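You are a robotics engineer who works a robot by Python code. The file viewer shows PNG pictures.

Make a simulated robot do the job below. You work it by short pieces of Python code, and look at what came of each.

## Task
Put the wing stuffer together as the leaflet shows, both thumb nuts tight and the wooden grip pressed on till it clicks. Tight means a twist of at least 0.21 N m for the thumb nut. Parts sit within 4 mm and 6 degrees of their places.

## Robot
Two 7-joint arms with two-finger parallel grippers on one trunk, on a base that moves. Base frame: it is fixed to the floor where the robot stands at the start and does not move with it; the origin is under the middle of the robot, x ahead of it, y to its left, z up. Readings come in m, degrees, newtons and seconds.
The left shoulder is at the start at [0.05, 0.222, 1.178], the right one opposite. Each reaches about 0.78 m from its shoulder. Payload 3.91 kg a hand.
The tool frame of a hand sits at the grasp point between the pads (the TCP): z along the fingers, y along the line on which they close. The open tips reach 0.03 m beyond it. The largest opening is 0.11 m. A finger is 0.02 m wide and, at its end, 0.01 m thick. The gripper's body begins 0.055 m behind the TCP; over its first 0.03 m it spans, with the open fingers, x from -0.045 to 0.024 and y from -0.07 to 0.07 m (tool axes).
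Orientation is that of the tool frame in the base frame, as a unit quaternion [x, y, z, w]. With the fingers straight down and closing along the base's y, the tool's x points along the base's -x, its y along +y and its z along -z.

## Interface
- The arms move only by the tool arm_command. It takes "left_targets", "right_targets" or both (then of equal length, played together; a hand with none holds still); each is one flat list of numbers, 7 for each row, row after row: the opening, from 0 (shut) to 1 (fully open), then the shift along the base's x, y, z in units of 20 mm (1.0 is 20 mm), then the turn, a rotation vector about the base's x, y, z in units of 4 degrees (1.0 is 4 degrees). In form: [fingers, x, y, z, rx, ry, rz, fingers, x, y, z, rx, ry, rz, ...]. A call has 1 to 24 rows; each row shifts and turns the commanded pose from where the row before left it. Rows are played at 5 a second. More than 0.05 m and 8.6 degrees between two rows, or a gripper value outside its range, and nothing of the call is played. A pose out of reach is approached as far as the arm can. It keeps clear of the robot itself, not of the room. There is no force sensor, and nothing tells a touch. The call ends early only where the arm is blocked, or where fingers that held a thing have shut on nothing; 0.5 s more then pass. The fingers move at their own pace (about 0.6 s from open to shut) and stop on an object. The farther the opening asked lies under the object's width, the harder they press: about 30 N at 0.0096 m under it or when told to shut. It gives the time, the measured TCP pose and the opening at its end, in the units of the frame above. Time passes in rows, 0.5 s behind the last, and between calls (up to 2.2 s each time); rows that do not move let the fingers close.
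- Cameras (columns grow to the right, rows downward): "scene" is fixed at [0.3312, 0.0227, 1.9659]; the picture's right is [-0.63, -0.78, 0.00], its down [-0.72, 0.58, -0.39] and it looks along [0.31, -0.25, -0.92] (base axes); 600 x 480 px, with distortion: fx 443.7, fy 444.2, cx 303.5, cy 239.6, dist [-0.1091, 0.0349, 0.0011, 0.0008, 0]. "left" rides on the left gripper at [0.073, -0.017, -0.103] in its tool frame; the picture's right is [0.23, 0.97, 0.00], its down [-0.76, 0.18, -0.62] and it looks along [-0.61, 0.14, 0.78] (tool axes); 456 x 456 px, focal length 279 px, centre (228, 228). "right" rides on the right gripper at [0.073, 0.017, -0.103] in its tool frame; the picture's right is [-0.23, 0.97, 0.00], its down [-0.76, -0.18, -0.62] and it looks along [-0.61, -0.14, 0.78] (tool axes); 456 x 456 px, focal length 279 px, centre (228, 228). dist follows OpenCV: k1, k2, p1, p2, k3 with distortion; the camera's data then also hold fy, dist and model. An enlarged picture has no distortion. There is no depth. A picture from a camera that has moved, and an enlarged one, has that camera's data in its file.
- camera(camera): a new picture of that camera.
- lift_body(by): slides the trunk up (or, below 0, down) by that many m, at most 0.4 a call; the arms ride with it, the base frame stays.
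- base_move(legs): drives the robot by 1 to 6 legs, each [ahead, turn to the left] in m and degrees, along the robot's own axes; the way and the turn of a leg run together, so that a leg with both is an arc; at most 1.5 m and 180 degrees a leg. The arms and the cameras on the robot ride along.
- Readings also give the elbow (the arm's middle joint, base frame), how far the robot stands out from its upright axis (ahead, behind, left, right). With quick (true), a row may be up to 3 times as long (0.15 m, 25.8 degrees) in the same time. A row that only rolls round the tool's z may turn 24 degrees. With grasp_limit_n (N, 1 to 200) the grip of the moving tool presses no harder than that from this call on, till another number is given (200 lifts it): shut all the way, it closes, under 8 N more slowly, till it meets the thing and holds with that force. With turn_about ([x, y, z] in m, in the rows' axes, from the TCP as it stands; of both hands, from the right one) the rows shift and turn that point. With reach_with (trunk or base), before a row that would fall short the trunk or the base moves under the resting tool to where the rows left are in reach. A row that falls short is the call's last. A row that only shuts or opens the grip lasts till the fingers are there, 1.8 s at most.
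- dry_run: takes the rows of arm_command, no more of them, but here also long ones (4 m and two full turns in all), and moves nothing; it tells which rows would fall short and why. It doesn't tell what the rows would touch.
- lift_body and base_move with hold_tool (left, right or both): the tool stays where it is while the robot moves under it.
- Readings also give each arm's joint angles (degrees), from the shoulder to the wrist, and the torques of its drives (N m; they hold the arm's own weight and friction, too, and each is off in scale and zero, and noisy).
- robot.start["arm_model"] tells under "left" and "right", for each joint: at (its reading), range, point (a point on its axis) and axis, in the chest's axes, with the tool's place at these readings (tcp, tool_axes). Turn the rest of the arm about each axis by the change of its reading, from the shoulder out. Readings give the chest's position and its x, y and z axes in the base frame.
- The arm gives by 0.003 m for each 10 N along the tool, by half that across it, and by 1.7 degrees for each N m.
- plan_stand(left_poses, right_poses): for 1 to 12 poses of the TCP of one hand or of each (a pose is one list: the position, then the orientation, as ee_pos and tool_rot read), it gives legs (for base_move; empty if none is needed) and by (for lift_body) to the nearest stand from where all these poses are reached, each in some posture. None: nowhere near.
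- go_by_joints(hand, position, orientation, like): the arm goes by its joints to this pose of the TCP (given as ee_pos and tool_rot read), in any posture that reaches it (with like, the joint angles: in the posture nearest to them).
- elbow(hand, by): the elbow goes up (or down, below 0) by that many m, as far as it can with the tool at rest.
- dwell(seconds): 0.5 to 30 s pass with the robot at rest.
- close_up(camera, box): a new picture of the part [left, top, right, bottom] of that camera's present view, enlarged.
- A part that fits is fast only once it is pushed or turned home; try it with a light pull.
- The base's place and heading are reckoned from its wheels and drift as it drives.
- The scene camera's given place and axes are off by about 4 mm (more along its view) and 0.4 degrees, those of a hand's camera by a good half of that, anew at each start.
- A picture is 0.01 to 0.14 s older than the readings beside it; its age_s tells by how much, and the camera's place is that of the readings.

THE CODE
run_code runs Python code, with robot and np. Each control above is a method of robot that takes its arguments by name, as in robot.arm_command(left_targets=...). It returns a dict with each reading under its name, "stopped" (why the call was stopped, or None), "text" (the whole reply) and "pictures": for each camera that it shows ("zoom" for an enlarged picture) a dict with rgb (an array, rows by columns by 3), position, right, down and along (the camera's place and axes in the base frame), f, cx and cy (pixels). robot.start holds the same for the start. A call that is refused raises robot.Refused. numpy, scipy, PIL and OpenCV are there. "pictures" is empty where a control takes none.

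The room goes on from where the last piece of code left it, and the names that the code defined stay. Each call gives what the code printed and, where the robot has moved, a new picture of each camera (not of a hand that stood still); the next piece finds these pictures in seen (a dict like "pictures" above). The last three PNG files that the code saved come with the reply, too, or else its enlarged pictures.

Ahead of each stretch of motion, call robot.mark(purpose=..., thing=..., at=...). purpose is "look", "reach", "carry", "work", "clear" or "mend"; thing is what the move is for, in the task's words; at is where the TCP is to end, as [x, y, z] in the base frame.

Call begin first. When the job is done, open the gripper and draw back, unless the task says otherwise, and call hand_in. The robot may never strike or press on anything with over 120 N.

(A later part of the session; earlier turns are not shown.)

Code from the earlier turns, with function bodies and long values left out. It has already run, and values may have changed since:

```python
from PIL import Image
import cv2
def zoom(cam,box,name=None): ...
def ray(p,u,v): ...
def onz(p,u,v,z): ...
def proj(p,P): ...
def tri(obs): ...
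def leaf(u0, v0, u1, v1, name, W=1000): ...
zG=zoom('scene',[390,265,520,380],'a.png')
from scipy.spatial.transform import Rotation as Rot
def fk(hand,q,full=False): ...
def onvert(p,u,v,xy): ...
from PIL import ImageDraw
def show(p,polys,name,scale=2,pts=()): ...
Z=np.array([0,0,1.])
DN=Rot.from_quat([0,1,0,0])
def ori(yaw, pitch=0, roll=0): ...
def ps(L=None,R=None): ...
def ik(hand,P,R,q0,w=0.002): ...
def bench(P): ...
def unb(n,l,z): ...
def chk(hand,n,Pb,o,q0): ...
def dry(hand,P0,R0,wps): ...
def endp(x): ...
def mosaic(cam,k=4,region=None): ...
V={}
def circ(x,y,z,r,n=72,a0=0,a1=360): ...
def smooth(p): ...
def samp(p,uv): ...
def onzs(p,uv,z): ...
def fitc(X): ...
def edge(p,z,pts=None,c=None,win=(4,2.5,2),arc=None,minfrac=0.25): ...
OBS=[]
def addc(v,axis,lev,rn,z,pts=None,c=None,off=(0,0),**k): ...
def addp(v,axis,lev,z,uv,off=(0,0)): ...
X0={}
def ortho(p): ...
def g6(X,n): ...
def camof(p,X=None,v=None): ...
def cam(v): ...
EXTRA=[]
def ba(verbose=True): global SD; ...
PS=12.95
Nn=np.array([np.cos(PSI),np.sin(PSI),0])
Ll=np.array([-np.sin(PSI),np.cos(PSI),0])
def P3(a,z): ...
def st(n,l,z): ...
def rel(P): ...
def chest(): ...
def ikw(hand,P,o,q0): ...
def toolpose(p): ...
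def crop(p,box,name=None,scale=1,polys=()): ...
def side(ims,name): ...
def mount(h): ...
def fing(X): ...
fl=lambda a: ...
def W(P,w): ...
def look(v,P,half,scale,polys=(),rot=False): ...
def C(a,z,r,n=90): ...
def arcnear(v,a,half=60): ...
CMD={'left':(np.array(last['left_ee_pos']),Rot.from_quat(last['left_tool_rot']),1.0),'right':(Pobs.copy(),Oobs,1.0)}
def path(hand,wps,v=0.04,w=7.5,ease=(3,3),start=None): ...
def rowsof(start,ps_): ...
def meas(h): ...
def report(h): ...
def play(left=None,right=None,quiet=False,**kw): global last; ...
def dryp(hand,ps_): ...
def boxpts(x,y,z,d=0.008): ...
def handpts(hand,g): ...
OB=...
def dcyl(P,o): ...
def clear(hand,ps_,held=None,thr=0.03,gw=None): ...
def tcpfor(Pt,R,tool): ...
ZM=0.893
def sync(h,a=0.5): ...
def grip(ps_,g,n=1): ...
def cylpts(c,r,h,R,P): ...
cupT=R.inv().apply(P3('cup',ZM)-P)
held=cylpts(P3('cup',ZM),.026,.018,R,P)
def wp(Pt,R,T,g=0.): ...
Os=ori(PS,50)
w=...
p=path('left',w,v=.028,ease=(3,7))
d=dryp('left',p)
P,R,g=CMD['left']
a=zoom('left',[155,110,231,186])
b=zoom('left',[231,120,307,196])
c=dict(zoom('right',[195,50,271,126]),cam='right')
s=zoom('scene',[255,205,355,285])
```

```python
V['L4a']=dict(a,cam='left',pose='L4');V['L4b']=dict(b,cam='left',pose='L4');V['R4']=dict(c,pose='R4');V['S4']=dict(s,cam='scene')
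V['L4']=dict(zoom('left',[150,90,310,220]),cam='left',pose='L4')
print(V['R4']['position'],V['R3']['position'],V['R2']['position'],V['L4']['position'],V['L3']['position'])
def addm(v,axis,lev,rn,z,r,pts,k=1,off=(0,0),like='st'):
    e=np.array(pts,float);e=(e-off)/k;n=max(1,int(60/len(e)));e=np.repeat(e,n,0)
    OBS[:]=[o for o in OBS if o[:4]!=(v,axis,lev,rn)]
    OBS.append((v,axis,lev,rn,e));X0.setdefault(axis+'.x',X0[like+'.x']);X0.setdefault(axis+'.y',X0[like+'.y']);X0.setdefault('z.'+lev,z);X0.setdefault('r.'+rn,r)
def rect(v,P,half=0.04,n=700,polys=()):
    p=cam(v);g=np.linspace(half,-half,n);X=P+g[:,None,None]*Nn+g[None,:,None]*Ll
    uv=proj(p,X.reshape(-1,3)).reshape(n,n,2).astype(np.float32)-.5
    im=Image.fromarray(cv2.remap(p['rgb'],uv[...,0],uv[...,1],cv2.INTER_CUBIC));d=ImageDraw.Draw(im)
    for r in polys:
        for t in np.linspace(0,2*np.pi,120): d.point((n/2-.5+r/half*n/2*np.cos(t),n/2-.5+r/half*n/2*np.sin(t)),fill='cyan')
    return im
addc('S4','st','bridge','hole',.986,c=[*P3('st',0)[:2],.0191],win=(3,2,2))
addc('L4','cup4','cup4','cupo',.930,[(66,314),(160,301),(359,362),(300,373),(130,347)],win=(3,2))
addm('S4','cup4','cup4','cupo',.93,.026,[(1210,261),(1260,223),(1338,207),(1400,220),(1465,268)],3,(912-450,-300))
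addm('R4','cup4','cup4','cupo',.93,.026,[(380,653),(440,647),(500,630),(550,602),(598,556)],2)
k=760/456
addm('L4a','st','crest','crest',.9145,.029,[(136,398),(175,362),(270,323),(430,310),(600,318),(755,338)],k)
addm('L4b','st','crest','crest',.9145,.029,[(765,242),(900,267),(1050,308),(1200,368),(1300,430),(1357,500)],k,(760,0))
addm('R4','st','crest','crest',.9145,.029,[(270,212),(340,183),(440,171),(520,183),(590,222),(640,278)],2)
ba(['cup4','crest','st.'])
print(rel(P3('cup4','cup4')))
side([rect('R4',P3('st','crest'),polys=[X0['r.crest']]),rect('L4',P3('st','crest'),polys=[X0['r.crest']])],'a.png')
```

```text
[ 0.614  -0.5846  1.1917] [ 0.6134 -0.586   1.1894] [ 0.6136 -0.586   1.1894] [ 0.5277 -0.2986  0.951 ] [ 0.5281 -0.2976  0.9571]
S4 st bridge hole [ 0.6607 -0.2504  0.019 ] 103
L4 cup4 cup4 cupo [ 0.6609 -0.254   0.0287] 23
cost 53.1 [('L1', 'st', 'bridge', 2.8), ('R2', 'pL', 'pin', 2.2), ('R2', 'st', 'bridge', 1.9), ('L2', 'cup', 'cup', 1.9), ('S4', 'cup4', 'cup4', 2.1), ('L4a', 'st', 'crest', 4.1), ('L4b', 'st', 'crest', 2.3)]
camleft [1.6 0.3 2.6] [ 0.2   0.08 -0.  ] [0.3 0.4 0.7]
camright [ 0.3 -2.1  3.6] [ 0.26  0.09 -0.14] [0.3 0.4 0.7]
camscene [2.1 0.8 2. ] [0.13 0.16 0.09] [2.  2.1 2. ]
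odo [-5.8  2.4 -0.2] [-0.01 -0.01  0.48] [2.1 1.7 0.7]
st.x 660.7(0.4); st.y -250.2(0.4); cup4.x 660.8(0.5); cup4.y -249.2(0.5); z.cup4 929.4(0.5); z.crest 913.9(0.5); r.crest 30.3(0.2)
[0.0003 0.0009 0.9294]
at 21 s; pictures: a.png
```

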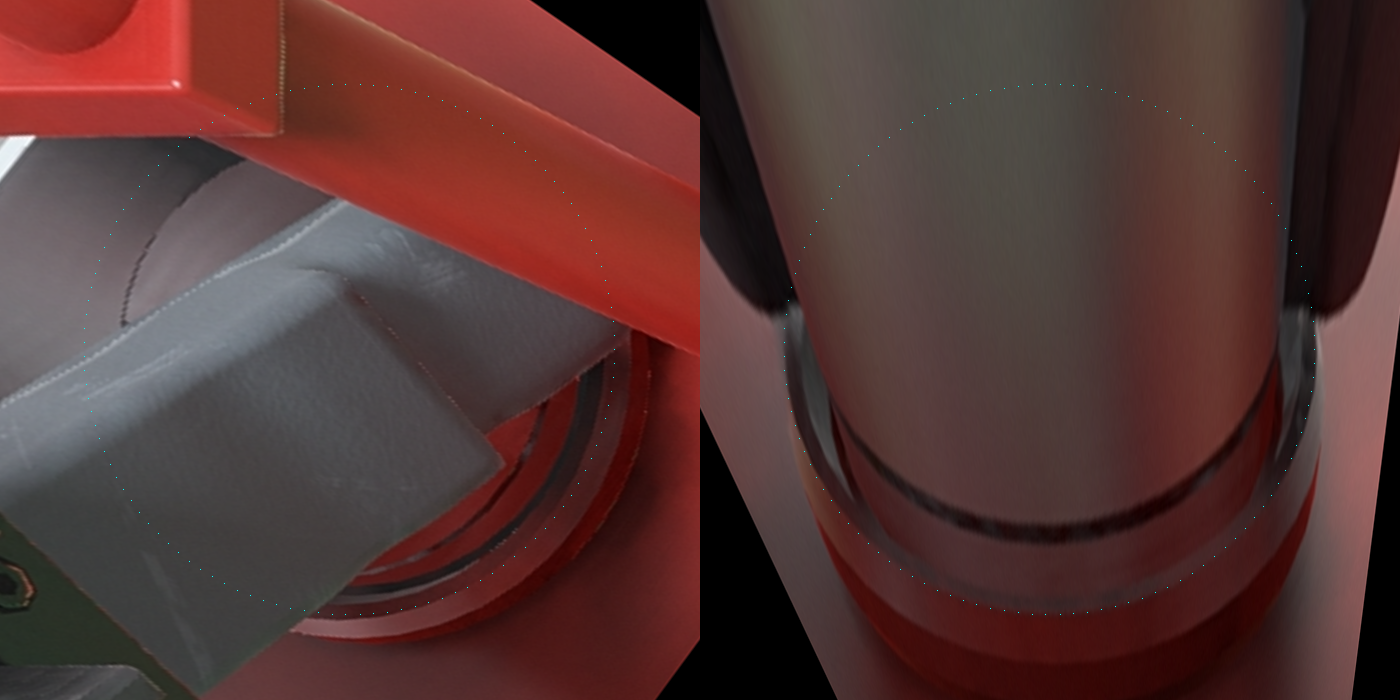

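```python
import inspect
OBS[:]=[o for o in OBS if o[0] not in ('L4a','L4b')]
_c=list(ba.__code__.co_consts);ba.__code__=ba.__code__.replace(co_consts=tuple(0.0009 if (isinstance(x,float) and x==0.0005) else x for x in _c))
ba(['z.','st.','noz'])
G=lambda w:w/0.11
P,R,_=CMD['left'];On=ori(PS-15)
Gn=P3('noz',0.951+0.03)
st0=(P,R,G(.060))
w=[(st(-.05,0,.975),R,G(.06)),(st(-.06,.03,1.03),ori(PS,47),G(.06)),(st(-.045,.13,1.08),ori(PS-3,36),G(.06)),(st(.07,.195,1.075),ori(PS-10,12),G(.056)),(Gn+.035*Z,On,G(.054))]
p=[st0]+path('left',w,v=.035,ease=(4,3),start=st0);clear('left',p);print(dryp('left',p))
```

```text
cost 37.2 [('L1', 'st', 'bridge', 2.7), ('R2', 'pL', 'pin', 1.9), ('R2', 'st', 'bridge', 2.0), ('S4', 'cup4', 'cup4', 2.1)]
camleft [1.7 0.2 2.4] [ 0.15  0.07 -0.11] [0.3 0.4 0.9]
camright [ 0.3 -2.1  3.4] [ 0.27  0.09 -0.16] [0.3 0.4 0.9]
camscene [1.8 1.1 2.3] [0.16 0.15 0.07] [2.1 2.2 2.5]
odo [-6.2  1.7 -0.3] [-0.01 -0.01  0.5 ] [2.3 2.  0.7]
st.x 660.5(0.6); st.y -250.4(0.6); z.bridge 986.1(0.8); z.pin 1107.8(0.8); z.cup 910.5(1.0); z.barrel 976.5(0.9); noz.x 760.9(0.9); noz.y -21.5(0.9); z.noztop 965.2(1.2); r.nozi 15.9(0.1); z.flange 944.8(1.3); z.disc 908.1(1.1); z.tip 1026.0(0.9); z.nut 908.7(1.1); z.bar 911.0(1.1); z.ring 897.3(1.0); z.seat 911.8(1.0); z.mat 893.9(1.0); z.cup4 929.5(0.8); z.crest 913.4(1.2)
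17 rows; q end [  99.   29.  -99.   76.  -81.   87. -151.] min [  99.   -7. -121.   76. -136.   82. -151.] max [115.  47. -96. 144. -81.  99. -42.] elbow [0.505 0.112 1.216]
{'finger-postL': (4, 0), 'finger-postR': (4, 0), 'finger-bridge': (6, 4), 'finger-mat': (21, 0), 'finger-plate': (6, 0), 'body-bridge': (12, 0), 'finger-noz': (20, 16), 'finger-barrel': (15, 16)}
every row is in reach
at 21 s; pictures: scene
```

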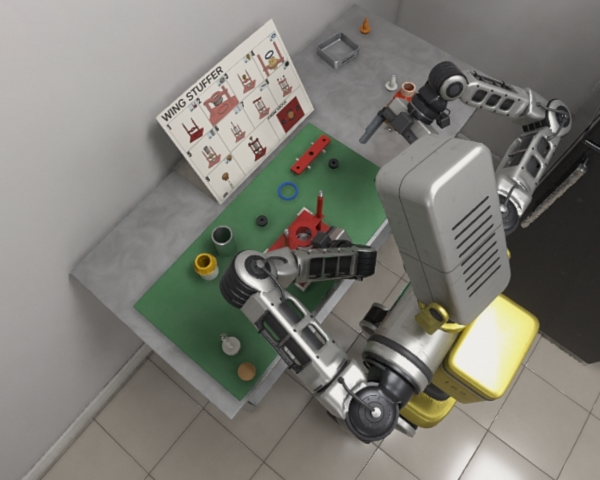

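```python
w=[(st(-.05,0,.972),R,G(.06)),(st(-.06,.025,1.025),ori(PS,44),G(.06)),(st(-.036,.125,1.09),ori(PS-3,32),G(.06)),(st(.07,.195,1.08),ori(PS-10,12),G(.056)),(Gn+.03*Z,On,G(.054))]
p=[st0]+path('left',w,v=.035,ease=(4,3),start=st0);clear('left',p);d=dryp('left',p);assert 'every' in d
robot.mark(purpose='clear',thing='cup',at=fl(P))
play(left=p[:1],quiet=True)
robot.mark(purpose='reach',thing='nozzle',at=fl(Gn))
play(left=p[1:])
V['L5']=mosaic('left',4,[114,0,342,228]);V['R5']=dict(zoom('right',[195,50,271,126]),cam='right',pose='R5')
side([crop(cam('L5'),[456,100,1368,912],None,1,[C('noz','noztop',.0159),C('noz','noztop',.02),C('noz','flange',.0284)]),crop(cam('R5'),[0,0,456,456],None,1.78,[C('st',.9285,.026)])],'a.png')
```

```text
17 rows; q end [  97.   29.  -97.   76.  -83.   88. -150.] min [  97.   -8. -121.   76. -136.   85. -150.] max [114.  46. -93. 139. -83.  98. -42.] elbow [0.505 0.113 1.208]
{'finger-postL': (4, 0), 'finger-postR': (4, 0), 'finger-bridge': (6, 4), 'finger-mat': (21, 0), 'finger-plate': (6, 0), 'body-bridge': (12, 0), 'finger-noz': (15, 16), 'finger-barrel': (12, 16)}
left t 25.8 rel [ 149.7  201.  1008.5] err mm [ 0.5  0.5 -2.5] deg [-0.06  0.25 -0.13] open 0.0541 
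  q [97.4, 28.9, -98.0, 75.3, -82.4, 87.5, -150.7] tq [17.96, 1.07, 6.93, -0.94, -0.09, -0.13, 0.02] elbow [0.5087, 0.1124, 1.2092] chest [0.2844, -0.3049, 1.1776]
at 26 s; pictures: scene, left, a.png
```

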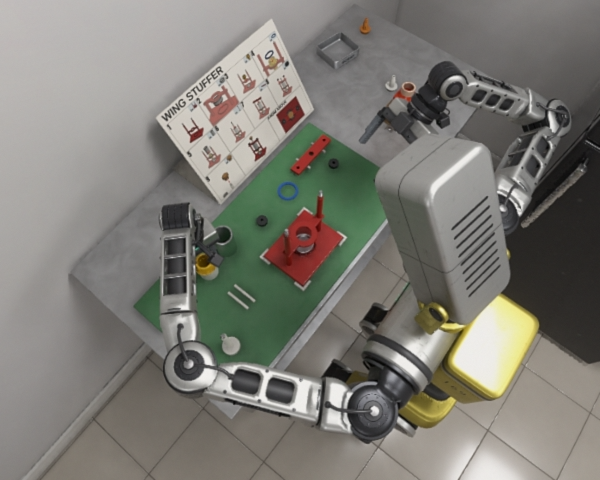

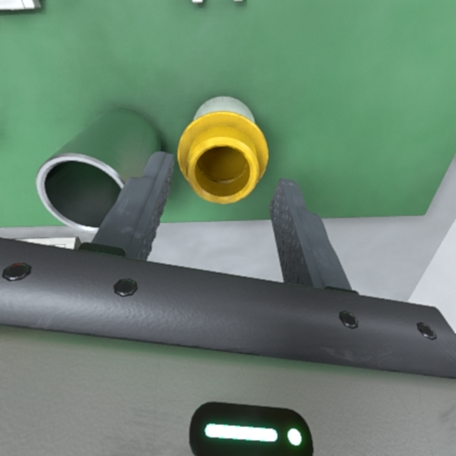

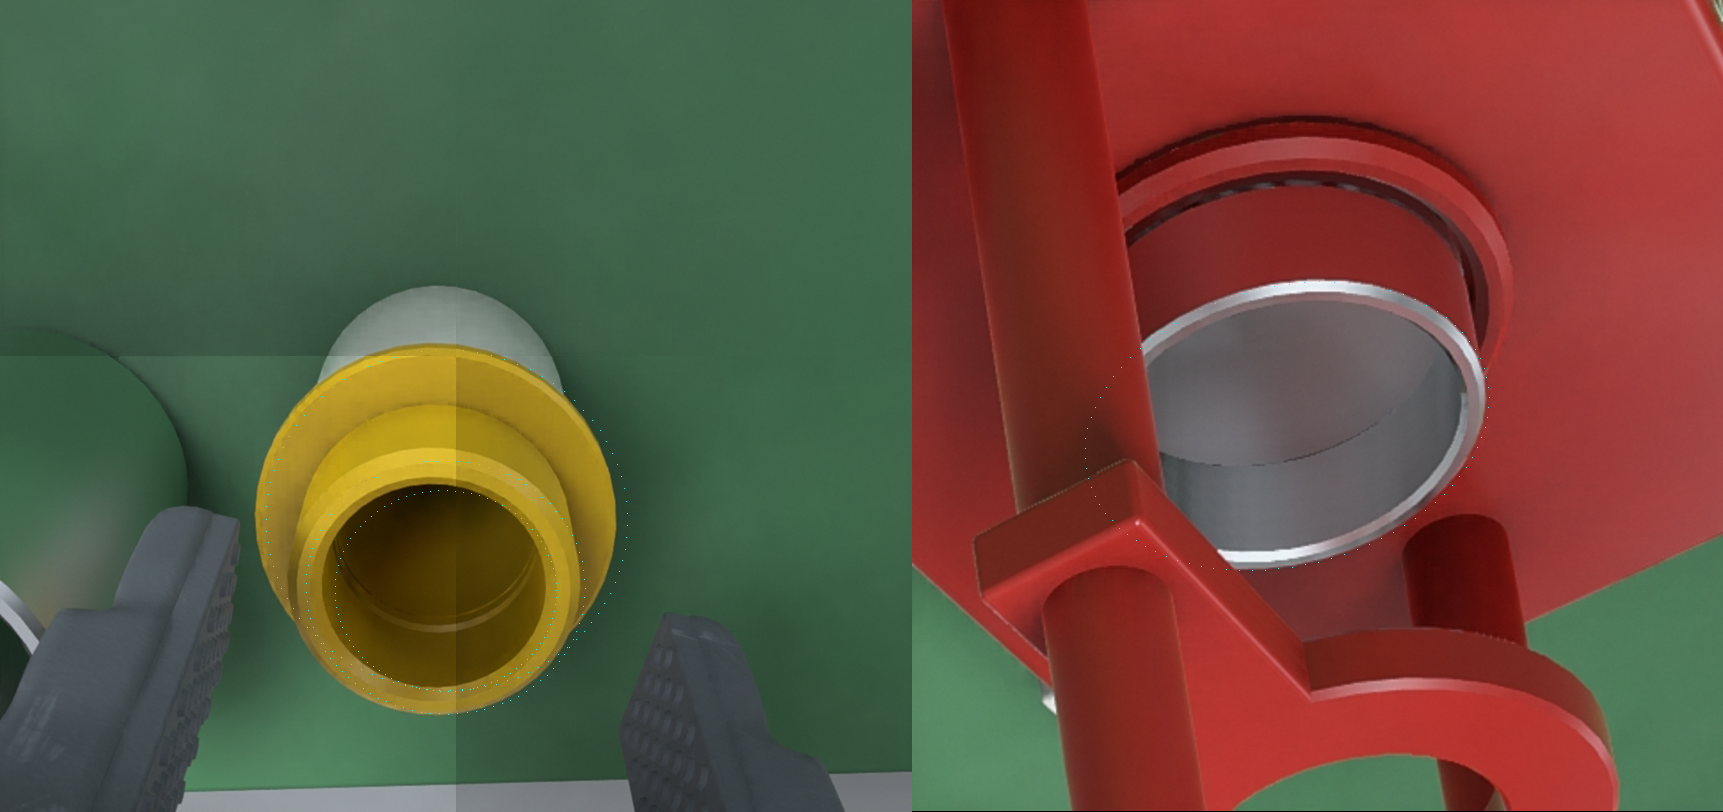

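```python
def truepose(v):
    p=camof(V[v],X0,v);m=camof(mount(p['cam']));R=Rot.from_matrix(ortho(p)@ortho(m).T)
    return p['position']-R.apply(m['position']),R
def syncv(v,a=1.0,ar=0.5):
    h=V[v]['cam'];P,R=truepose(v);p,r,g=CMD[h];Rs=Rot.from_euler('z',-PS,degrees=True)
    print('true-cmd',(Rs.apply(P-p)*1000).round(1),np.degrees(Rs.apply((R*r.inv()).as_rotvec())).round(2),'true-picpose',(Rs.apply(P-toolpose(V[v])[0])*1000).round(1))
    CMD[h]=(p+a*(P-p),Rot.from_rotvec(ar*(R*r.inv()).as_rotvec())*r,g)
o=(456,100)
addc('L5','noz','noztop','nozi',.965,[(323,590),(437,484),(546,590),(435,687)],off=o)
addc('L5','noz','flange','flange',.945,[(258,520),(440,347),(616,520),(585,620)],off=o)
addm('L2','noz','noztop','nozi',.965,.0159,[(0,693),(120,716),(195,738),(100,726),(0,703)])
addc('R5','cup5','cup5','cupo',.9285,c=[*P3('st',0)[:2],.026])
ba(['noz','flange','cup5']);print(rel(P3('cup5','cup5')));syncv('L5')
```

```text
L5 noz noztop nozi [ 0.7607 -0.0251  0.0162] 120
L5 noz flange flange [ 0.7607 -0.0252  0.0287] 59
R5 cup5 cup5 cupo [ 0.6608 -0.2508  0.026 ] 81
cost 81.2 [('L1', 'st', 'bridge', 2.7), ('R2', 'pL', 'pin', 1.9), ('R2', 'st', 'bridge', 2.0), ('S4', 'cup4', 'cup4', 2.1), ('L2', 'noz', 'noztop', 9.6)]
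camleft [1.7 0.1 2.4] [ 0.14  0.07 -0.11] [0.3 0.4 0.8]
camright [ 0.3 -2.1  3.4] [ 0.28  0.09 -0.16] [0.3 0.4 0.9]
camscene [1.7 1.4 3.5] [0.16 0.14 0.01] [2.1 2.2 2.3]
odo [-6.5  1.2 -0.3] [-0.01 -0.01  0.44] [2.2 1.9 0.7]
noz.x 760.8(0.7); noz.y -22.1(0.7); z.noztop 964.8(0.8); r.nozi 16.0(0.1); z.flange 944.8(0.9); r.flange 28.3(0.2); cup5.x 660.6(1.2); cup5.y -252.2(3.1); z.cup5 929.6(2.7)
[-0.0001 -0.0015  0.9296]
true-cmd [-1.5  0.9 -2.3] [-0.08  0.3  -0.18] true-picpose [ 0.2  1.1 -0.1]
at 26 s; pictures: none, as the robot has not moved
```

```python
OBS[:]=[o for o in OBS if o[:2]!=('L2','noz') and o[1]!='cup5']
for k in ('cup5.x','cup5.y','z.cup5'): X0.pop(k)
ba(['noz','flange']);syncv('L5')
Gn=P3('noz',0.951+0.03)
p=path('left',[(Gn,On,G(.054))],v=.02,ease=(2,2))
play(left=grip(p,0.0))
V['L6']=dict(zoom('left',[150,100,302,252]),cam='left');Image.fromarray(V['L6']['rgb']).save('a.png')
```

```text
cost 39.4 [('L1', 'st', 'bridge', 2.7), ('R2', 'pL', 'pin', 1.9), ('R2', 'st', 'bridge', 2.0), ('S4', 'cup4', 'cup4', 2.1)]
camleft [1.7 0.2 2.4] [ 0.17  0.07 -0.1 ] [0.3 0.4 0.8]
camright [ 0.3 -2.1  3.4] [ 0.27  0.1  -0.16] [0.3 0.4 0.9]
camscene [1.6 1.7 3.6] [0.16 0.16 0.06] [2.1 2.2 2.3]
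odo [-5.9  0.8 -0.3] [-0.01 -0.01  0.49] [2.3 1.9 0.7]
noz.x 760.4(0.7); noz.y -22.3(0.7); z.noztop 965.6(1.0); r.nozi 15.9(0.1); z.flange 945.6(1.1); r.flange 28.2(0.2)
true-cmd [-0.2 -0.2  0.3] [-0.04  0.15 -0.09] true-picpose [0.  0.9 0.1]
left t 27.4 rel [150.5 199.9 981. ] err mm [ 1.7 -0.3  0. ] deg [-0.08  0.14  0.22] open 0.0395 
  q [95.5, 28.6, -100.2, 75.5, -83.3, 83.9, -150.0] tq [17.12, 1.18, 6.58, -1.14, -0.03, -0.04, -0.04] elbow [0.5079, 0.1125, 1.1994] chest [0.2831, -0.3038, 1.1784]
at 27 s; pictures: scene, left, a.png
```

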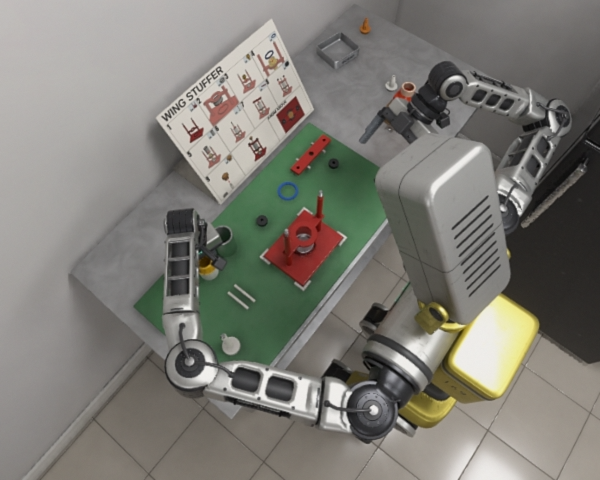

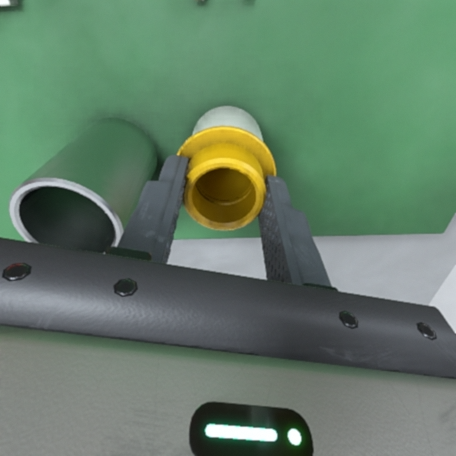

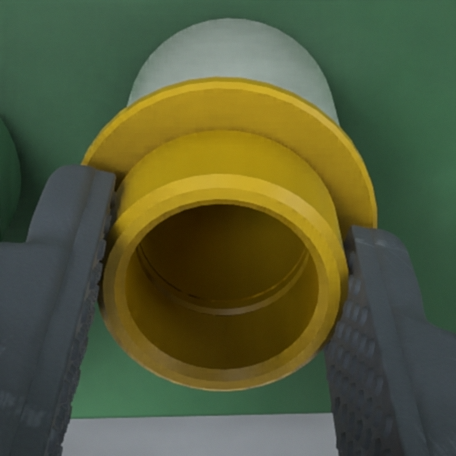

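```python
addc('L6','noz','noztop','nozi',.9655,[(127,285),(222,204),(320,285),(222,369)])
ba(['noz','flange']);syncv('L6')
P,R,_=CMD['left'];nozT=R.inv().apply(P3('noz',X0['z.flange']-.003)-P);print(nozT)
held=np.r_[cylpts(P3('noz',.897),.018,.045,R,P),cylpts(P3('noz',.942),.0285,.004,R,P)]
OB['noz']=('noz',.025,ZM,.943)
Ov=ori(PS-55)
w=[(P+.052*Z,R,0),(st(.135,.165,1.088),ori(PS-22),0),(st(.065,.035,1.092),ori(PS-45),0),(st(0.004,0,1.082),Ov,0),wp(st(0,0,.986+.018),Ov,nozT)]
p=path('left',w,v=.03,ease=(3,5));clear('left',p,held,gw=.37);d=dryp('left',p);print(d,[(rel(a[0])*1000).round() for a in p])
```

```text
L6 noz noztop nozi [ 0.7628 -0.025   0.0164] 120
cost 41.2 [('L1', 'st', 'bridge', 2.7), ('R2', 'pL', 'pin', 1.9), ('R2', 'st', 'bridge', 2.0), ('S4', 'cup4', 'cup4', 2.2)]
camleft [1.7 0.1 2.4] [ 0.16  0.06 -0.09] [0.3 0.4 0.8]
camright [ 0.4 -2.1  3.4] [ 0.26  0.08 -0.15] [0.3 0.4 0.9]
camscene [1.8 1.8 3.7] [0.16 0.16 0.08] [2.1 2.2 2.2]
odo [-5.5  0.7 -0.3] [-0.01 -0.01  0.49] [2.2 1.9 0.7]
noz.x 760.6(0.7); noz.y -22.6(0.6); z.noztop 965.9(1.0); r.nozi 15.9(0.1); z.flange 945.9(1.0); r.flange 28.2(0.2)
true-cmd [-0.4 -0.2  1.2] [-0.04  0.09  0.24] true-picpose [-1.3  0.9 -0.6]
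[-0.0006  0.      0.0393]
16 rows; q end [ 102.    8.  -93.   95.  -78.   88. -150.] min [  96.    8. -100.   75.  -83.   85. -155.] max [ 106.   29.  -90.   95.  -74.   95. -150.] elbow [0.553 0.017 1.241]
{'finger-noz': (19, 0), 'finger-barrel': (12, 0), 'held-noz': (-7, 0), 'held-barrel': (22, 3), 'held-mat': (14, 0), 'held-postL': (21, 11), 'held-bridge': (-4, 15), 'finger-postR': (26, 11), 'body-postR': (-3, 15), 'held-postR': (23, 13), 'finger-postL': (28, 15), 'body-postL': (15, 15), 'finger-bridge': (27, 15)}
every row is in reach [array([148., 200., 992.]), array([ 148.,  200., 1011.]), array([ 148.,  200., 1041.]), array([ 144.,  189., 1068.]), array([ 137.,  169., 1087.]), array([ 125.,  142., 1090.]), array([ 113.,  115., 1091.]), array([ 101.,   89., 1091.]), array([  86.,   63., 1092.]), array([  69.,   39., 1092.]), array([  46.,   21., 1091.]), array([  21.,    7., 1088.]), array([   3.,    0., 1078.]), array([   0.,    0., 1061.]), array([  -0.,    0., 1049.]), array([  -0.,    0., 1043.])]
at 27 s; pictures: scene
```

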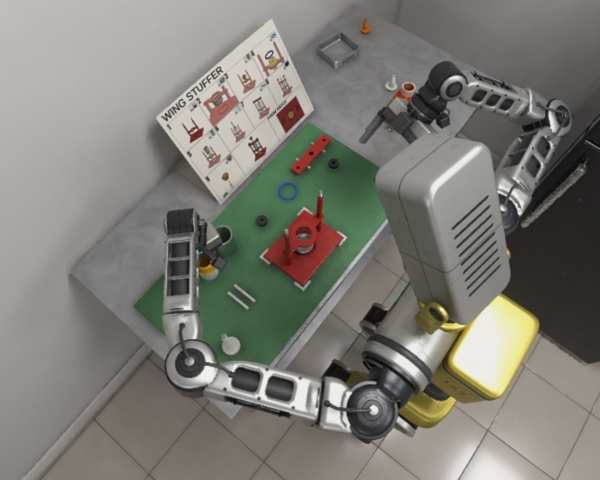

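```python
def ontool(p,uv,P,R,ax,val):
    o,d=ray(p,*uv);o=R.inv().apply(o-P);d=R.inv().apply(d);return (o+d*(val-o[ax])/d[ax])*1000
Pc,Rc_=truepose('L4')
for uv in [(1605,187),(1775,232),(1622,415),(1468,345)]:
    print(ontool(cam('S4'),((uv[0]-912)/3+150,uv[1]/3+100),Pc,Rc_,0,-.045).round(1))
for uv in [(570,805),(765,880)]:
    print('R',ontool(camof(V['R3'],X0,'R2'),np.array(uv)/2,Pc,Rc_,0,-.045).round(1))
for uv in [(503,515),(622,556),(668,186),(805,213),(810,600)]:
    print('R body',ontool(camof(V['R3'],X0,'R2'),np.array(uv)/2,Pc,Rc_,0,-.024 if uv[1]>400 else .024).round(1))
Pr=np.array(robot.start['right_ee_pos']);Pl=np.array(robot.start['left_ee_pos'])
for uv in [(135,168),(205,102)]: print('right block',ontool(camof(dict(zG,cam='scene'),{k:v for k,v in X0.items() if 'odo' not in k}),uv,Pr,DN,2,-.095).round(1))
z=zoom('right',[120,100,280,260],'a.png')
```

```text
[-45.  -13.8 -62.5]
[-45.  -14.  -96.6]
[-45.   18.1 -96.9]
[-45.   14.9 -62.3]
R [-45.   -7.3 -58.3]
R [-45.   -5.1 -91.4]
R body [-24.  -51.  -55.4]
R body [-24.  -49.2 -73.6]
R body [ 24.  -46.1 -52.6]
R body [ 24.  -46.4 -73.5]
R body [ -24.   -52.8 -102.7]
right block [-44.6  27.2 -95. ]
right block [-46.2 -13.5 -95. ]
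at 27 s; pictures: a.png
```

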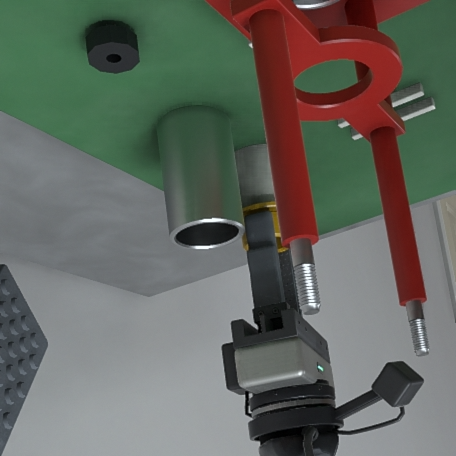

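```python
def handpts(hand,g):
    o=g*0.055;m=mount(hand);M=ortho(m)
    fin=np.r_[boxpts((-.01,.01),(o,o+.011),(0.012,.03),.004),boxpts((-.0115,.0115),(o,o+.017),(-.06,.012),.004)]
    return {'finger':np.r_[fin,fin*[1,-1,1]],'body':np.r_[boxpts((-.025,.025),(-.054,.054),(-.125,-.054),.005),boxpts((-.046,-.02),(-.019,.019),(-.125,-.058),.005)],
      'cam':m['position']+boxpts((-.016,.016),(-.016,.016),(-.035,.002),.005)@M.T}
OB.update({'postL':('pL',.008,ZM,1.085),'postR':('pR',.008,ZM,1.085),'pinL':('pL',.004,1.08,1.108),'pinR':('pR',.004,1.08,1.108)})
w[3]=(st(0.002,0,1.082),Ov,0)
p=path('left',w,v=.03,ease=(3,7));fin=wp(st(0,0,.986),Ov,nozT);clear('left',p+[fin],gw=.37)
robot.mark(purpose='carry',thing='nozzle',at=fl(fin[0]))
play(left=p)
V['L7']=dict(zoom('left',[150,100,302,252]),cam='left');V['R7']=dict(zoom('right',[195,85,281,171]),cam='right')
side([crop(cam('L7'),[0,0,456,456],None,1.7,[C('st','bridge',.033)]),crop(cam('R7'),[0,0,456,456],None,1.7,[C('st','bridge',.019),C('st',.986+.018,.028)])],'a.png')
```

```text
18 rows; q end [ 101.    8.  -95.   96.  -80.   86. -150.] min [  96.    8. -100.   75.  -83.   85. -155.] max [ 106.   29.  -90.   96.  -74.   95. -150.] elbow [0.555 0.018 1.232]
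{'finger-noz': (19, 0), 'finger-barrel': (12, 0), 'finger-postR': (28, 12), 'finger-postL': (29, 17), 'body-pinL': (19, 17), 'body-pinR': (12, 15), 'body-postL': (15, 17), 'body-postR': (8, 17), 'finger-bridge': (9, 17), 'wrist-pinL': (20, 17), 'wrist-pinR': (21, 17)}
left t 31.1 rel [   1.9   -0.7 1042. ] err mm [ 2.3 -1.2 -1.3] deg [-0.16 -0.03  0.21] open 0.0395 
  q [102.4, 8.2, -93.3, 95.0, -78.0, 87.3, -150.1] tq [14.41, 2.69, 7.27, -1.28, -0.08, -0.11, 0.0] elbow [0.5529, 0.0186, 1.2407] chest [0.2831, -0.3039, 1.1783]
at 31 s; pictures: scene, left, a.png
```

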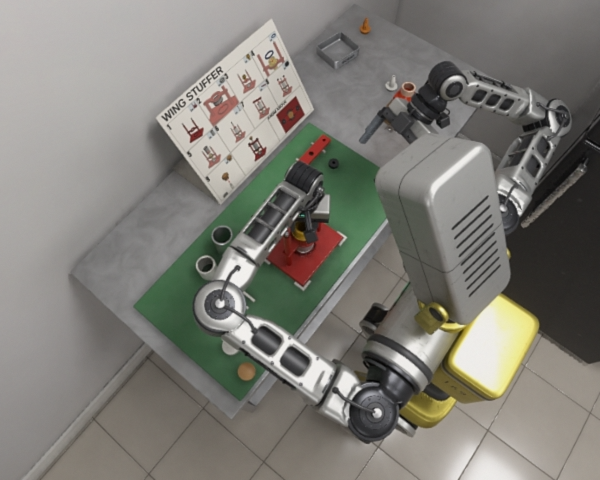

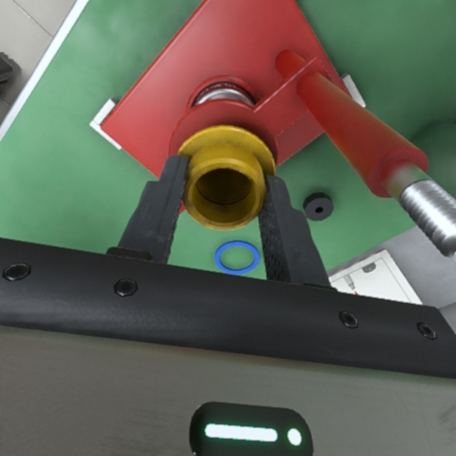

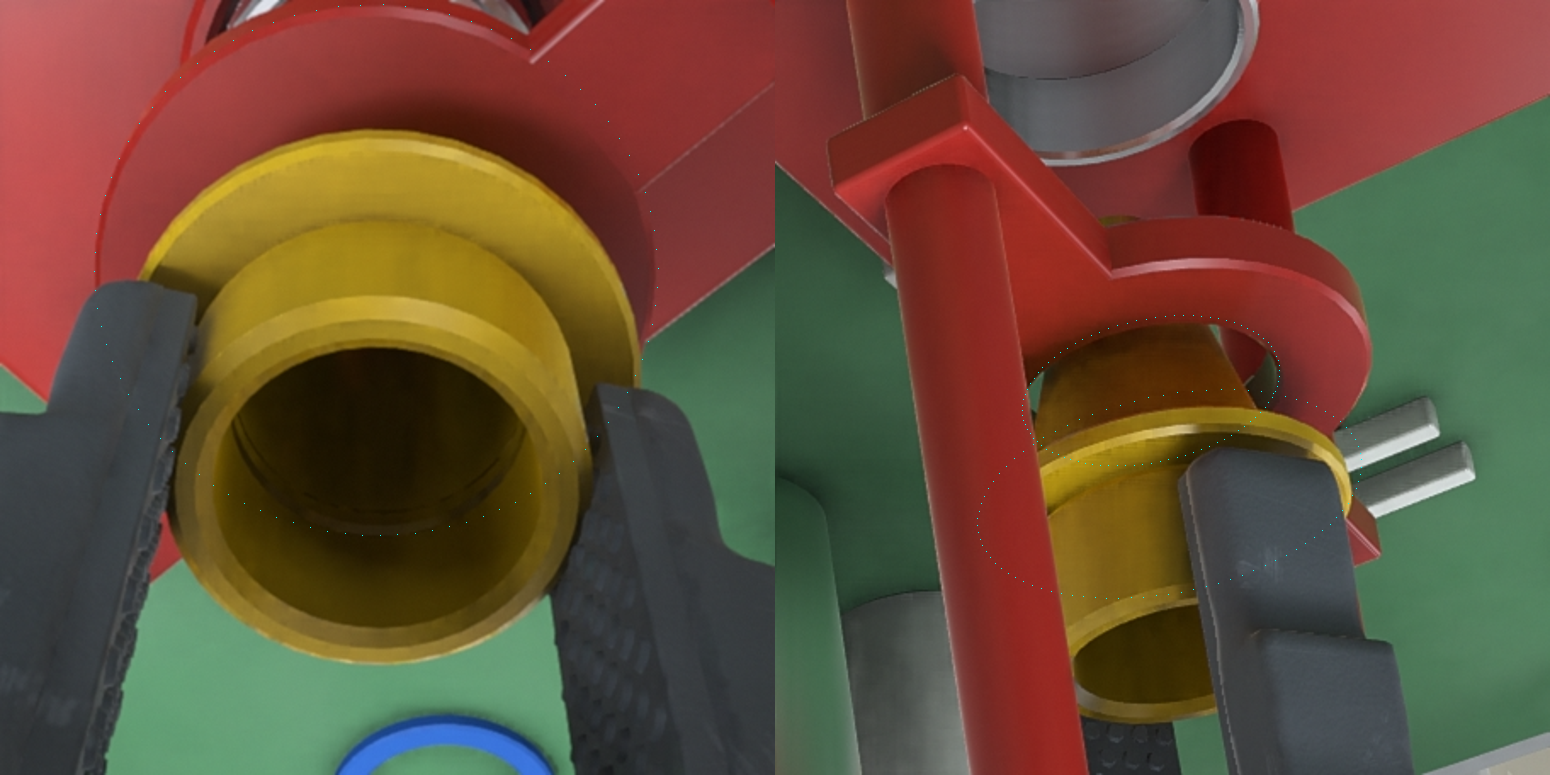

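```python
V['L7w']=dict(zoom('left',[205,175,345,315]),cam='left',pose='L7')
addc('L7','noz7','noz7','nozi',1.028,[(127,285),(222,204),(320,285),(222,369)])
addc('L7','noz7','fl7','flange',1.008,[(150/1.7,275/1.7),(380/1.7,139/1.7),(635/1.7,350/1.7)],win=(2,2))
addm('L7','st','bridge','bro',.986,.033,[(103,250),(130,155),(195,70),(280,25),(370,11),(460,26),(520,58)],1.7)
addm('R7','st','bridge','bro',.986,.033,[(1120,270),(1200,259),(1280,268),(1345,305),(1372,350),(1358,402)],1.7,(775,0))
addm('R7','st','bridge','hole',.986,.019,[(1030,390),(1080,343),(1180,316),(1250,332),(1280,372)],1.7,(775,0))
addm('R7','noz7','fl7','flange',1.008,.028,[(1045,466),(1120,436),(1200,424),(1280,434),(1330,462),(1352,500)],1.7,(775,0))
addm('R7','noz7','noz7','nozi',1.028,.016,[(1073,665),(1110,628),(1190,605),(1100,697),(1160,704),(1210,692)],1.7,(775,0))
addc('L7w','ring','ring','ringo',.897,c=[*P3('ring',0)[:2],.028],arc=tuple(np.array(arcnear('L7w','ring',110))+180))
EXTRA.append(lambda X:(X['z.noz7']-X['z.fl7']-X['z.noztop']+X['z.flange'])/.0002)
ba(['noz7','fl7','bro','bridge']);print(rel(P3('noz7','fl7')));syncv('L7',0,0)
```

```text
L7 noz7 noz7 nozi [ 0.6605 -0.2524  0.016 ] 102
L7 noz7 fl7 flange [ 0.6598 -0.2517  0.0269] 33
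L7w ring ring ringo [ 0.8195 -0.3221  0.028 ] 99
cost 73.0 [('L1', 'st', 'bridge', 2.7), ('L1', 'noz', 'flange', 2.5), ('R2', 'pL', 'pin', 2.0), ('R2', 'st', 'bridge', 1.9), ('S4', 'cup4', 'cup4', 2.2), ('L7', 'noz7', 'fl7', 5.2), ('L7', 'st', 'bridge', 1.9), ('R7', 'st', 'bridge', 2.4), ('R7', 'noz7', 'fl7', 2.6), ('R7', 'noz7', 'noz7', 2.8)]
camleft [1.9 0.2 2.2] [ 0.18 -0.   -0.11] [0.3 0.4 0.7]
camright [ 0.3 -2.2  3.1] [ 0.23  0.1  -0.18] [0.3 0.4 0.8]
camscene [1.8 2.7 4.3] [0.2  0.17 0.09] [2.1 2.2 2.1]
odo [-5.3  0.6 -0.3] [-0.01 -0.01  0.51] [2.2 1.9 0.7]
z.bridge 986.7(0.7); noz7.x 662.4(0.5); noz7.y -250.8(0.5); z.noz7 1027.5(0.7); z.fl7 1008.0(0.7); r.bro 32.0(0.2)
[ 0.0021 -0.0004  1.008 ]
true-cmd [ 2.  -0.5  0.2] [-0.12 -0.12  0.08] true-picpose [0.1 0.4 0.8]
at 31 s; pictures: 130_zoom.png
```

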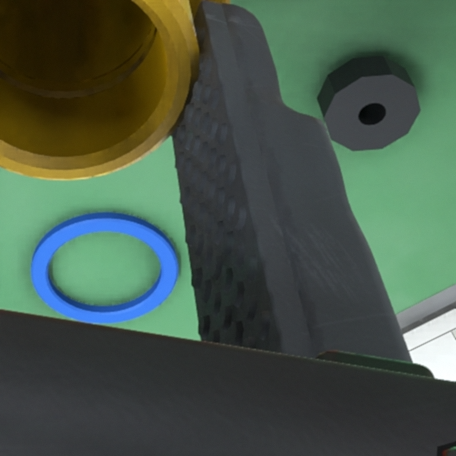

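```python
OBS[:]=[o for o in OBS if o[2]!='fl7']
ba(['noz7','fl7','bro','bridge']);print(rel(P3('noz7','fl7')));syncv('L7',0,0)
pl_=[C('noz7','fl7',.029),C('noz7',X0['z.fl7']-.004,.029),C('noz7','noz7',.016),C('st','bridge',.032)]
side([crop(cam('L7'),[0,0,456,456],None,1.5,pl_),crop(cam('R7'),[100,100,400,456],None,2,pl_)],'a.png')
```

```text
cost 51.8 [('L1', 'st', 'bridge', 2.7), ('R2', 'pL', 'pin', 1.9), ('R2', 'st', 'bridge', 1.9), ('S4', 'cup4', 'cup4', 2.2), ('L7', 'st', 'bridge', 2.1), ('R7', 'st', 'bridge', 2.2), ('R7', 'noz7', 'noz7', 2.9)]
camleft [1.8 0.2 2.3] [ 0.17  0.04 -0.1 ] [0.3 0.4 0.7]
camright [ 0.3 -2.2  3.3] [ 0.25  0.09 -0.17] [0.3 0.4 0.8]
camscene [1.8 2.  3.8] [0.17 0.16 0.09] [2.1 2.1 2.1]
odo [-5.5  0.6 -0.3] [-0.01 -0.01  0.5 ] [2.2 1.9 0.7]
z.bridge 986.8(0.7); noz7.x 662.2(0.5); noz7.y -251.0(0.5); z.noz7 1027.4(0.7); z.fl7 1007.4(0.8); r.bro 32.0(0.2)
[ 0.0019 -0.0005  1.0074]
true-cmd [ 1.9 -0.7 -0.2] [-0.13 -0.14  0.08] true-picpose [0.  0.2 0.4]
at 31 s; pictures: a.png
```

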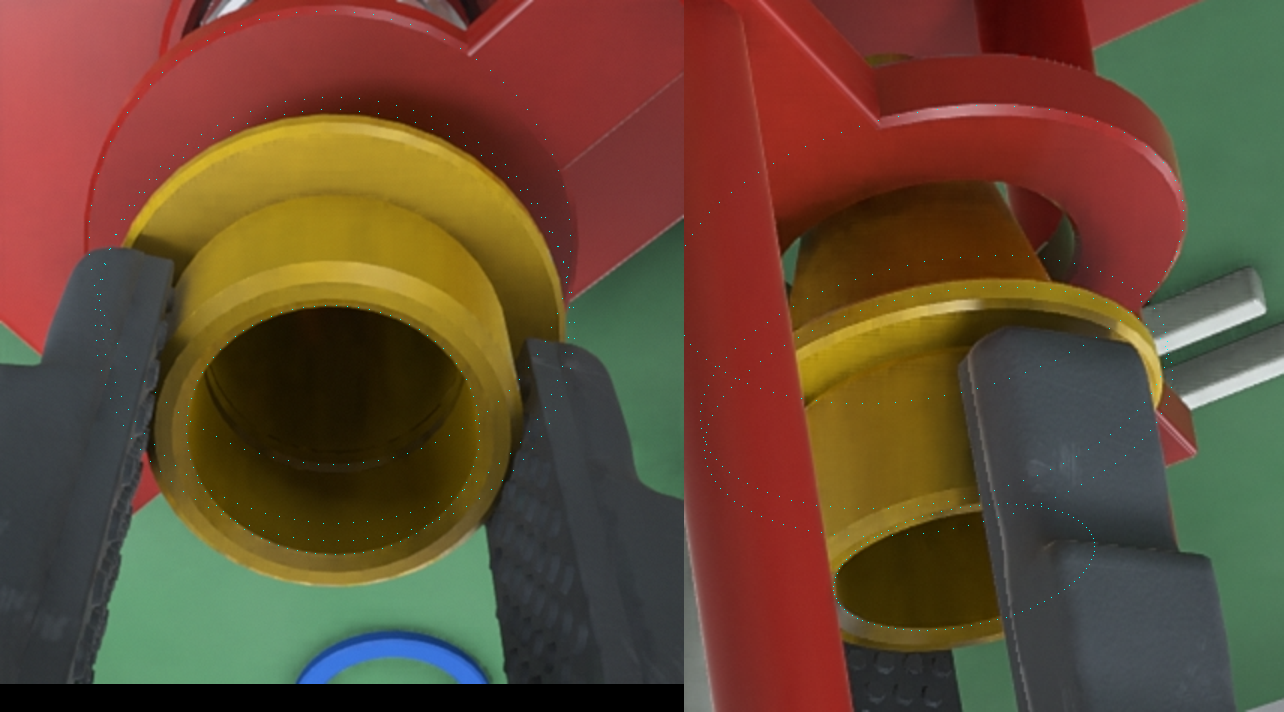

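```python
EXTRA.pop();X0.pop('z.fl7')
syncv('L7',0.8,0.5)
P,R,g=CMD['left'];d=-.0015*Nn+.0005*Ll
p=[(P+d-.004*Z,R,0),(P+d-.011*Z,R,0),(P+d-.0165*Z,R,0),(P+d-.019*Z,R,0)]
play(left=p)
robot.mark(purpose='clear',thing='nozzle',at=fl(p[-1][0]))
play(left=[(p[-1][0],R,G(.052))])
V['R8']=dict(zoom('right',[195,85,281,171],'a.png'),cam='right')
```

```text
true-cmd [ 1.9 -0.7 -0.2] [-0.13 -0.14  0.08] true-picpose [0.  0.2 0.4]
left t 32.2 rel [   1.3   -1.2 1026.2] err mm [ 1.5 -1.6  2.1] deg [-0.1   0.04  0.17] open 0.0395 
  q [100.8, 8.1, -94.6, 95.6, -79.7, 85.8, -149.5] tq [11.23, 0.38, 4.26, -1.33, 0.0, -0.16, -0.09] elbow [0.5537, 0.0181, 1.2344] chest [0.2827, -0.3039, 1.1785]
left t 32.8 rel [   0.6    0.3 1022.9] err mm [ 0.8 -0.1 -1.2] deg [0.16 0.01 0.07] open 0.0524 
  q [100.5, 8.0, -94.8, 95.7, -79.9, 85.6, -149.4] tq [15.01, 2.68, 7.18, -1.44, -0.14, -0.13, -0.03] elbow [0.5551, 0.0173, 1.2318] chest [0.2831, -0.3038, 1.1782]
at 33 s; pictures: scene, left, a.png
```

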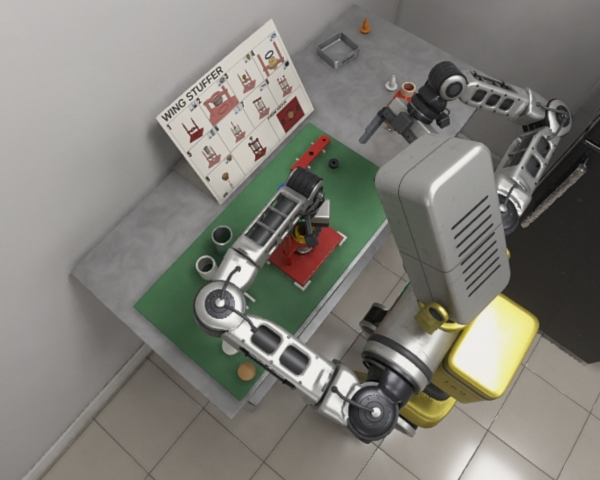

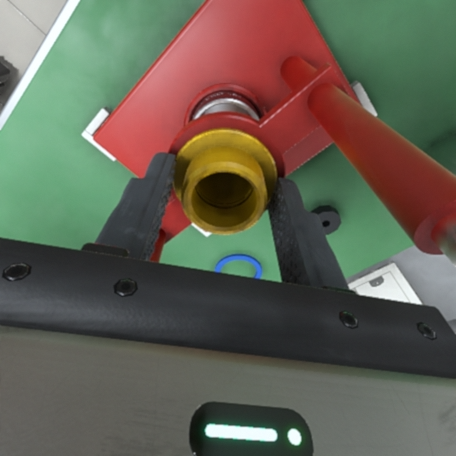

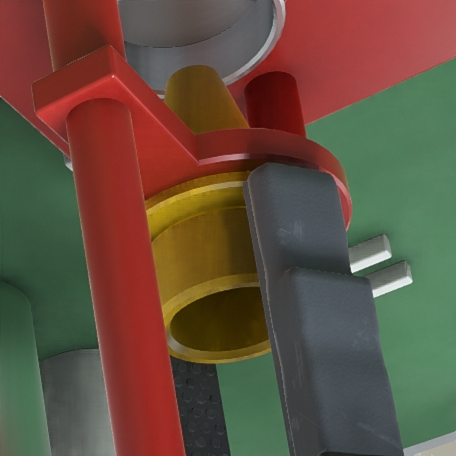

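```python
V['L8']=dict(zoom('left',[150,90,302,242]),cam='left')
addc('L8','nz','nz','nozi',1.009,[((193.5-150)*3,(200-90)*3),((223-150)*3,(171.5-90)*3),((257-150)*3,(200-90)*3),((225-150)*3,(227.5-90)*3)],win=(5,3,2))
addc('R8','nz','nz','nozi',1.009,[(169,328),(195,298),(245,286),(200,349),(250,346)],win=(3,2))
addc('L8','st','bridge','bro',.9868,c=[*P3('st',0)[:2],.032],arc=(PS+110,PS+190),win=(5,3,2))
addm('R8','st','bridge','bro',.986,.033,[(1120,270),(1200,259),(1280,268),(1345,305),(1372,350)],1.7,(775,0))
V['R8']['pose']='R8'
ba(['nz','bro','bridge']);print(rel(P3('nz','nz')));syncv('L8',0,0)
pl_=[C('nz','nz',.016),C('nz',X0['z.nz']-.018,.029),C('nz',X0['z.nz']-.018,.0205),C('st','bridge',.032)]
side([crop(cam('L8'),[0,0,456,456],None,1.5,pl_),crop(cam('R8'),[100,60,400,400],None,2,pl_)],'a.png')
```

```text
L8 nz nz nozi [ 0.6608 -0.2535  0.0164] 109
R8 nz nz nozi [ 0.6634 -0.2421  0.0158] 56
L8 st bridge bro [ 0.6697 -0.2499  0.041 ] 48
cost 75.7 [('L1', 'st', 'bridge', 2.6), ('R2', 'pL', 'pin', 1.9), ('R2', 'st', 'bridge', 2.0), ('S4', 'cup4', 'cup4', 2.1), ('L7', 'st', 'bridge', 2.5), ('R7', 'st', 'bridge', 2.1), ('R7', 'noz7', 'noz7', 2.8), ('R8', 'nz', 'nz', 2.1), ('L8', 'st', 'bridge', 6.0)]
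camleft [1.7 0.1 2.6] [ 0.15  0.05 -0.1 ] [0.3 0.4 0.7]
camright [ 0.3 -2.2  3.5] [ 0.25  0.09 -0.17] [0.3 0.4 0.8]
camscene [1.7 2.3 4.5] [0.18 0.16 0.08] [2.1 2.2 2.1]
odo [-5.4  0.8 -0.3] [-0.01 -0.01  0.49] [2.2 1.9 0.7]
z.bridge 986.6(0.6); r.bro 32.2(0.2); nz.x 660.3(0.5); nz.y -253.2(0.5); z.nz 1011.6(0.6)
[-0.0007 -0.0026  1.0116]
true-cmd [-0.3 -2.7 -0.9] [0.06 0.12 0.04] true-picpose [-0.9 -1.8  0.6]
at 33 s; pictures: a.png
```

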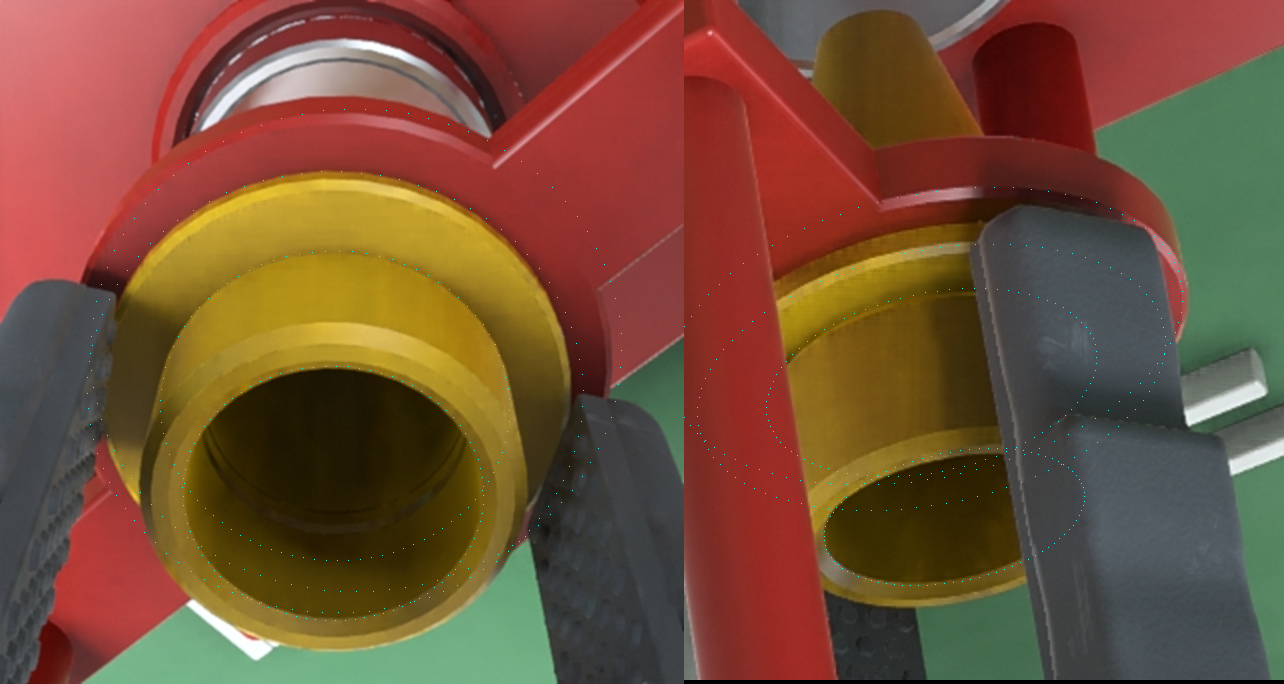

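```python
addm('L8','st','bridge','bro',.986,.032,[(92,275),(140,203),(210,148),(290,118),(360,113),(430,126),(485,152),(610,330),(609,380)],1.5)
addc('R8','st','bridge','bro',.9868,c=[*P3('st',0)[:2],.0322],arc=(PS+170,PS+245),win=(2,2)) if False else None
V['S8']=dict(zoom('scene',[255,195,355,275]),cam='scene')
ba(['nz','bro','bridge']);print(rel(P3('nz','nz')));syncv('L8',0,0)
z=dict(zoom('right',[200,88,276,164]),cam='right',pose='R8');V['R8b']=z
side([crop(cam('S8'),[150,100,450,400],None,2.5),crop(cam('R8b'),[100,30,420,420],None,2.5,[C('st','bridge',.029),C('st',.9866-.04,.006)]).rotate(180)],'a.png')
```

```text
cost 57.4 [('L1', 'st', 'bridge', 2.7), ('R2', 'pL', 'pin', 1.9), ('R2', 'st', 'bridge', 1.9), ('S4', 'cup4', 'cup4', 2.1), ('L7', 'st', 'bridge', 2.2), ('R7', 'st', 'bridge', 2.2), ('R7', 'noz7', 'noz7', 2.8), ('R8', 'nz', 'nz', 2.0), ('R8', 'st', 'bridge', 1.8)]
camleft [1.8 0.2 2.4] [ 0.16  0.04 -0.1 ] [0.3 0.4 0.7]
camright [ 0.3 -2.2  3.4] [ 0.25  0.09 -0.17] [0.3 0.4 0.7]
camscene [1.7 2.2 4.2] [0.17 0.16 0.08] [2.1 2.1 2.1]
odo [-5.4  0.7 -0.3] [-0.01 -0.01  0.5 ] [2.2 1.9 0.7]
z.bridge 986.7(0.6); r.bro 32.1(0.2); nz.x 660.6(0.4); nz.y -252.1(0.4); z.nz 1011.1(0.6)
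[-0.     -0.0014  1.0111]
true-cmd [ 0.2 -1.5 -1.2] [0.07 0.13 0.04] true-picpose [-0.5 -0.7  0.3]
at 33 s; pictures: a.png
```

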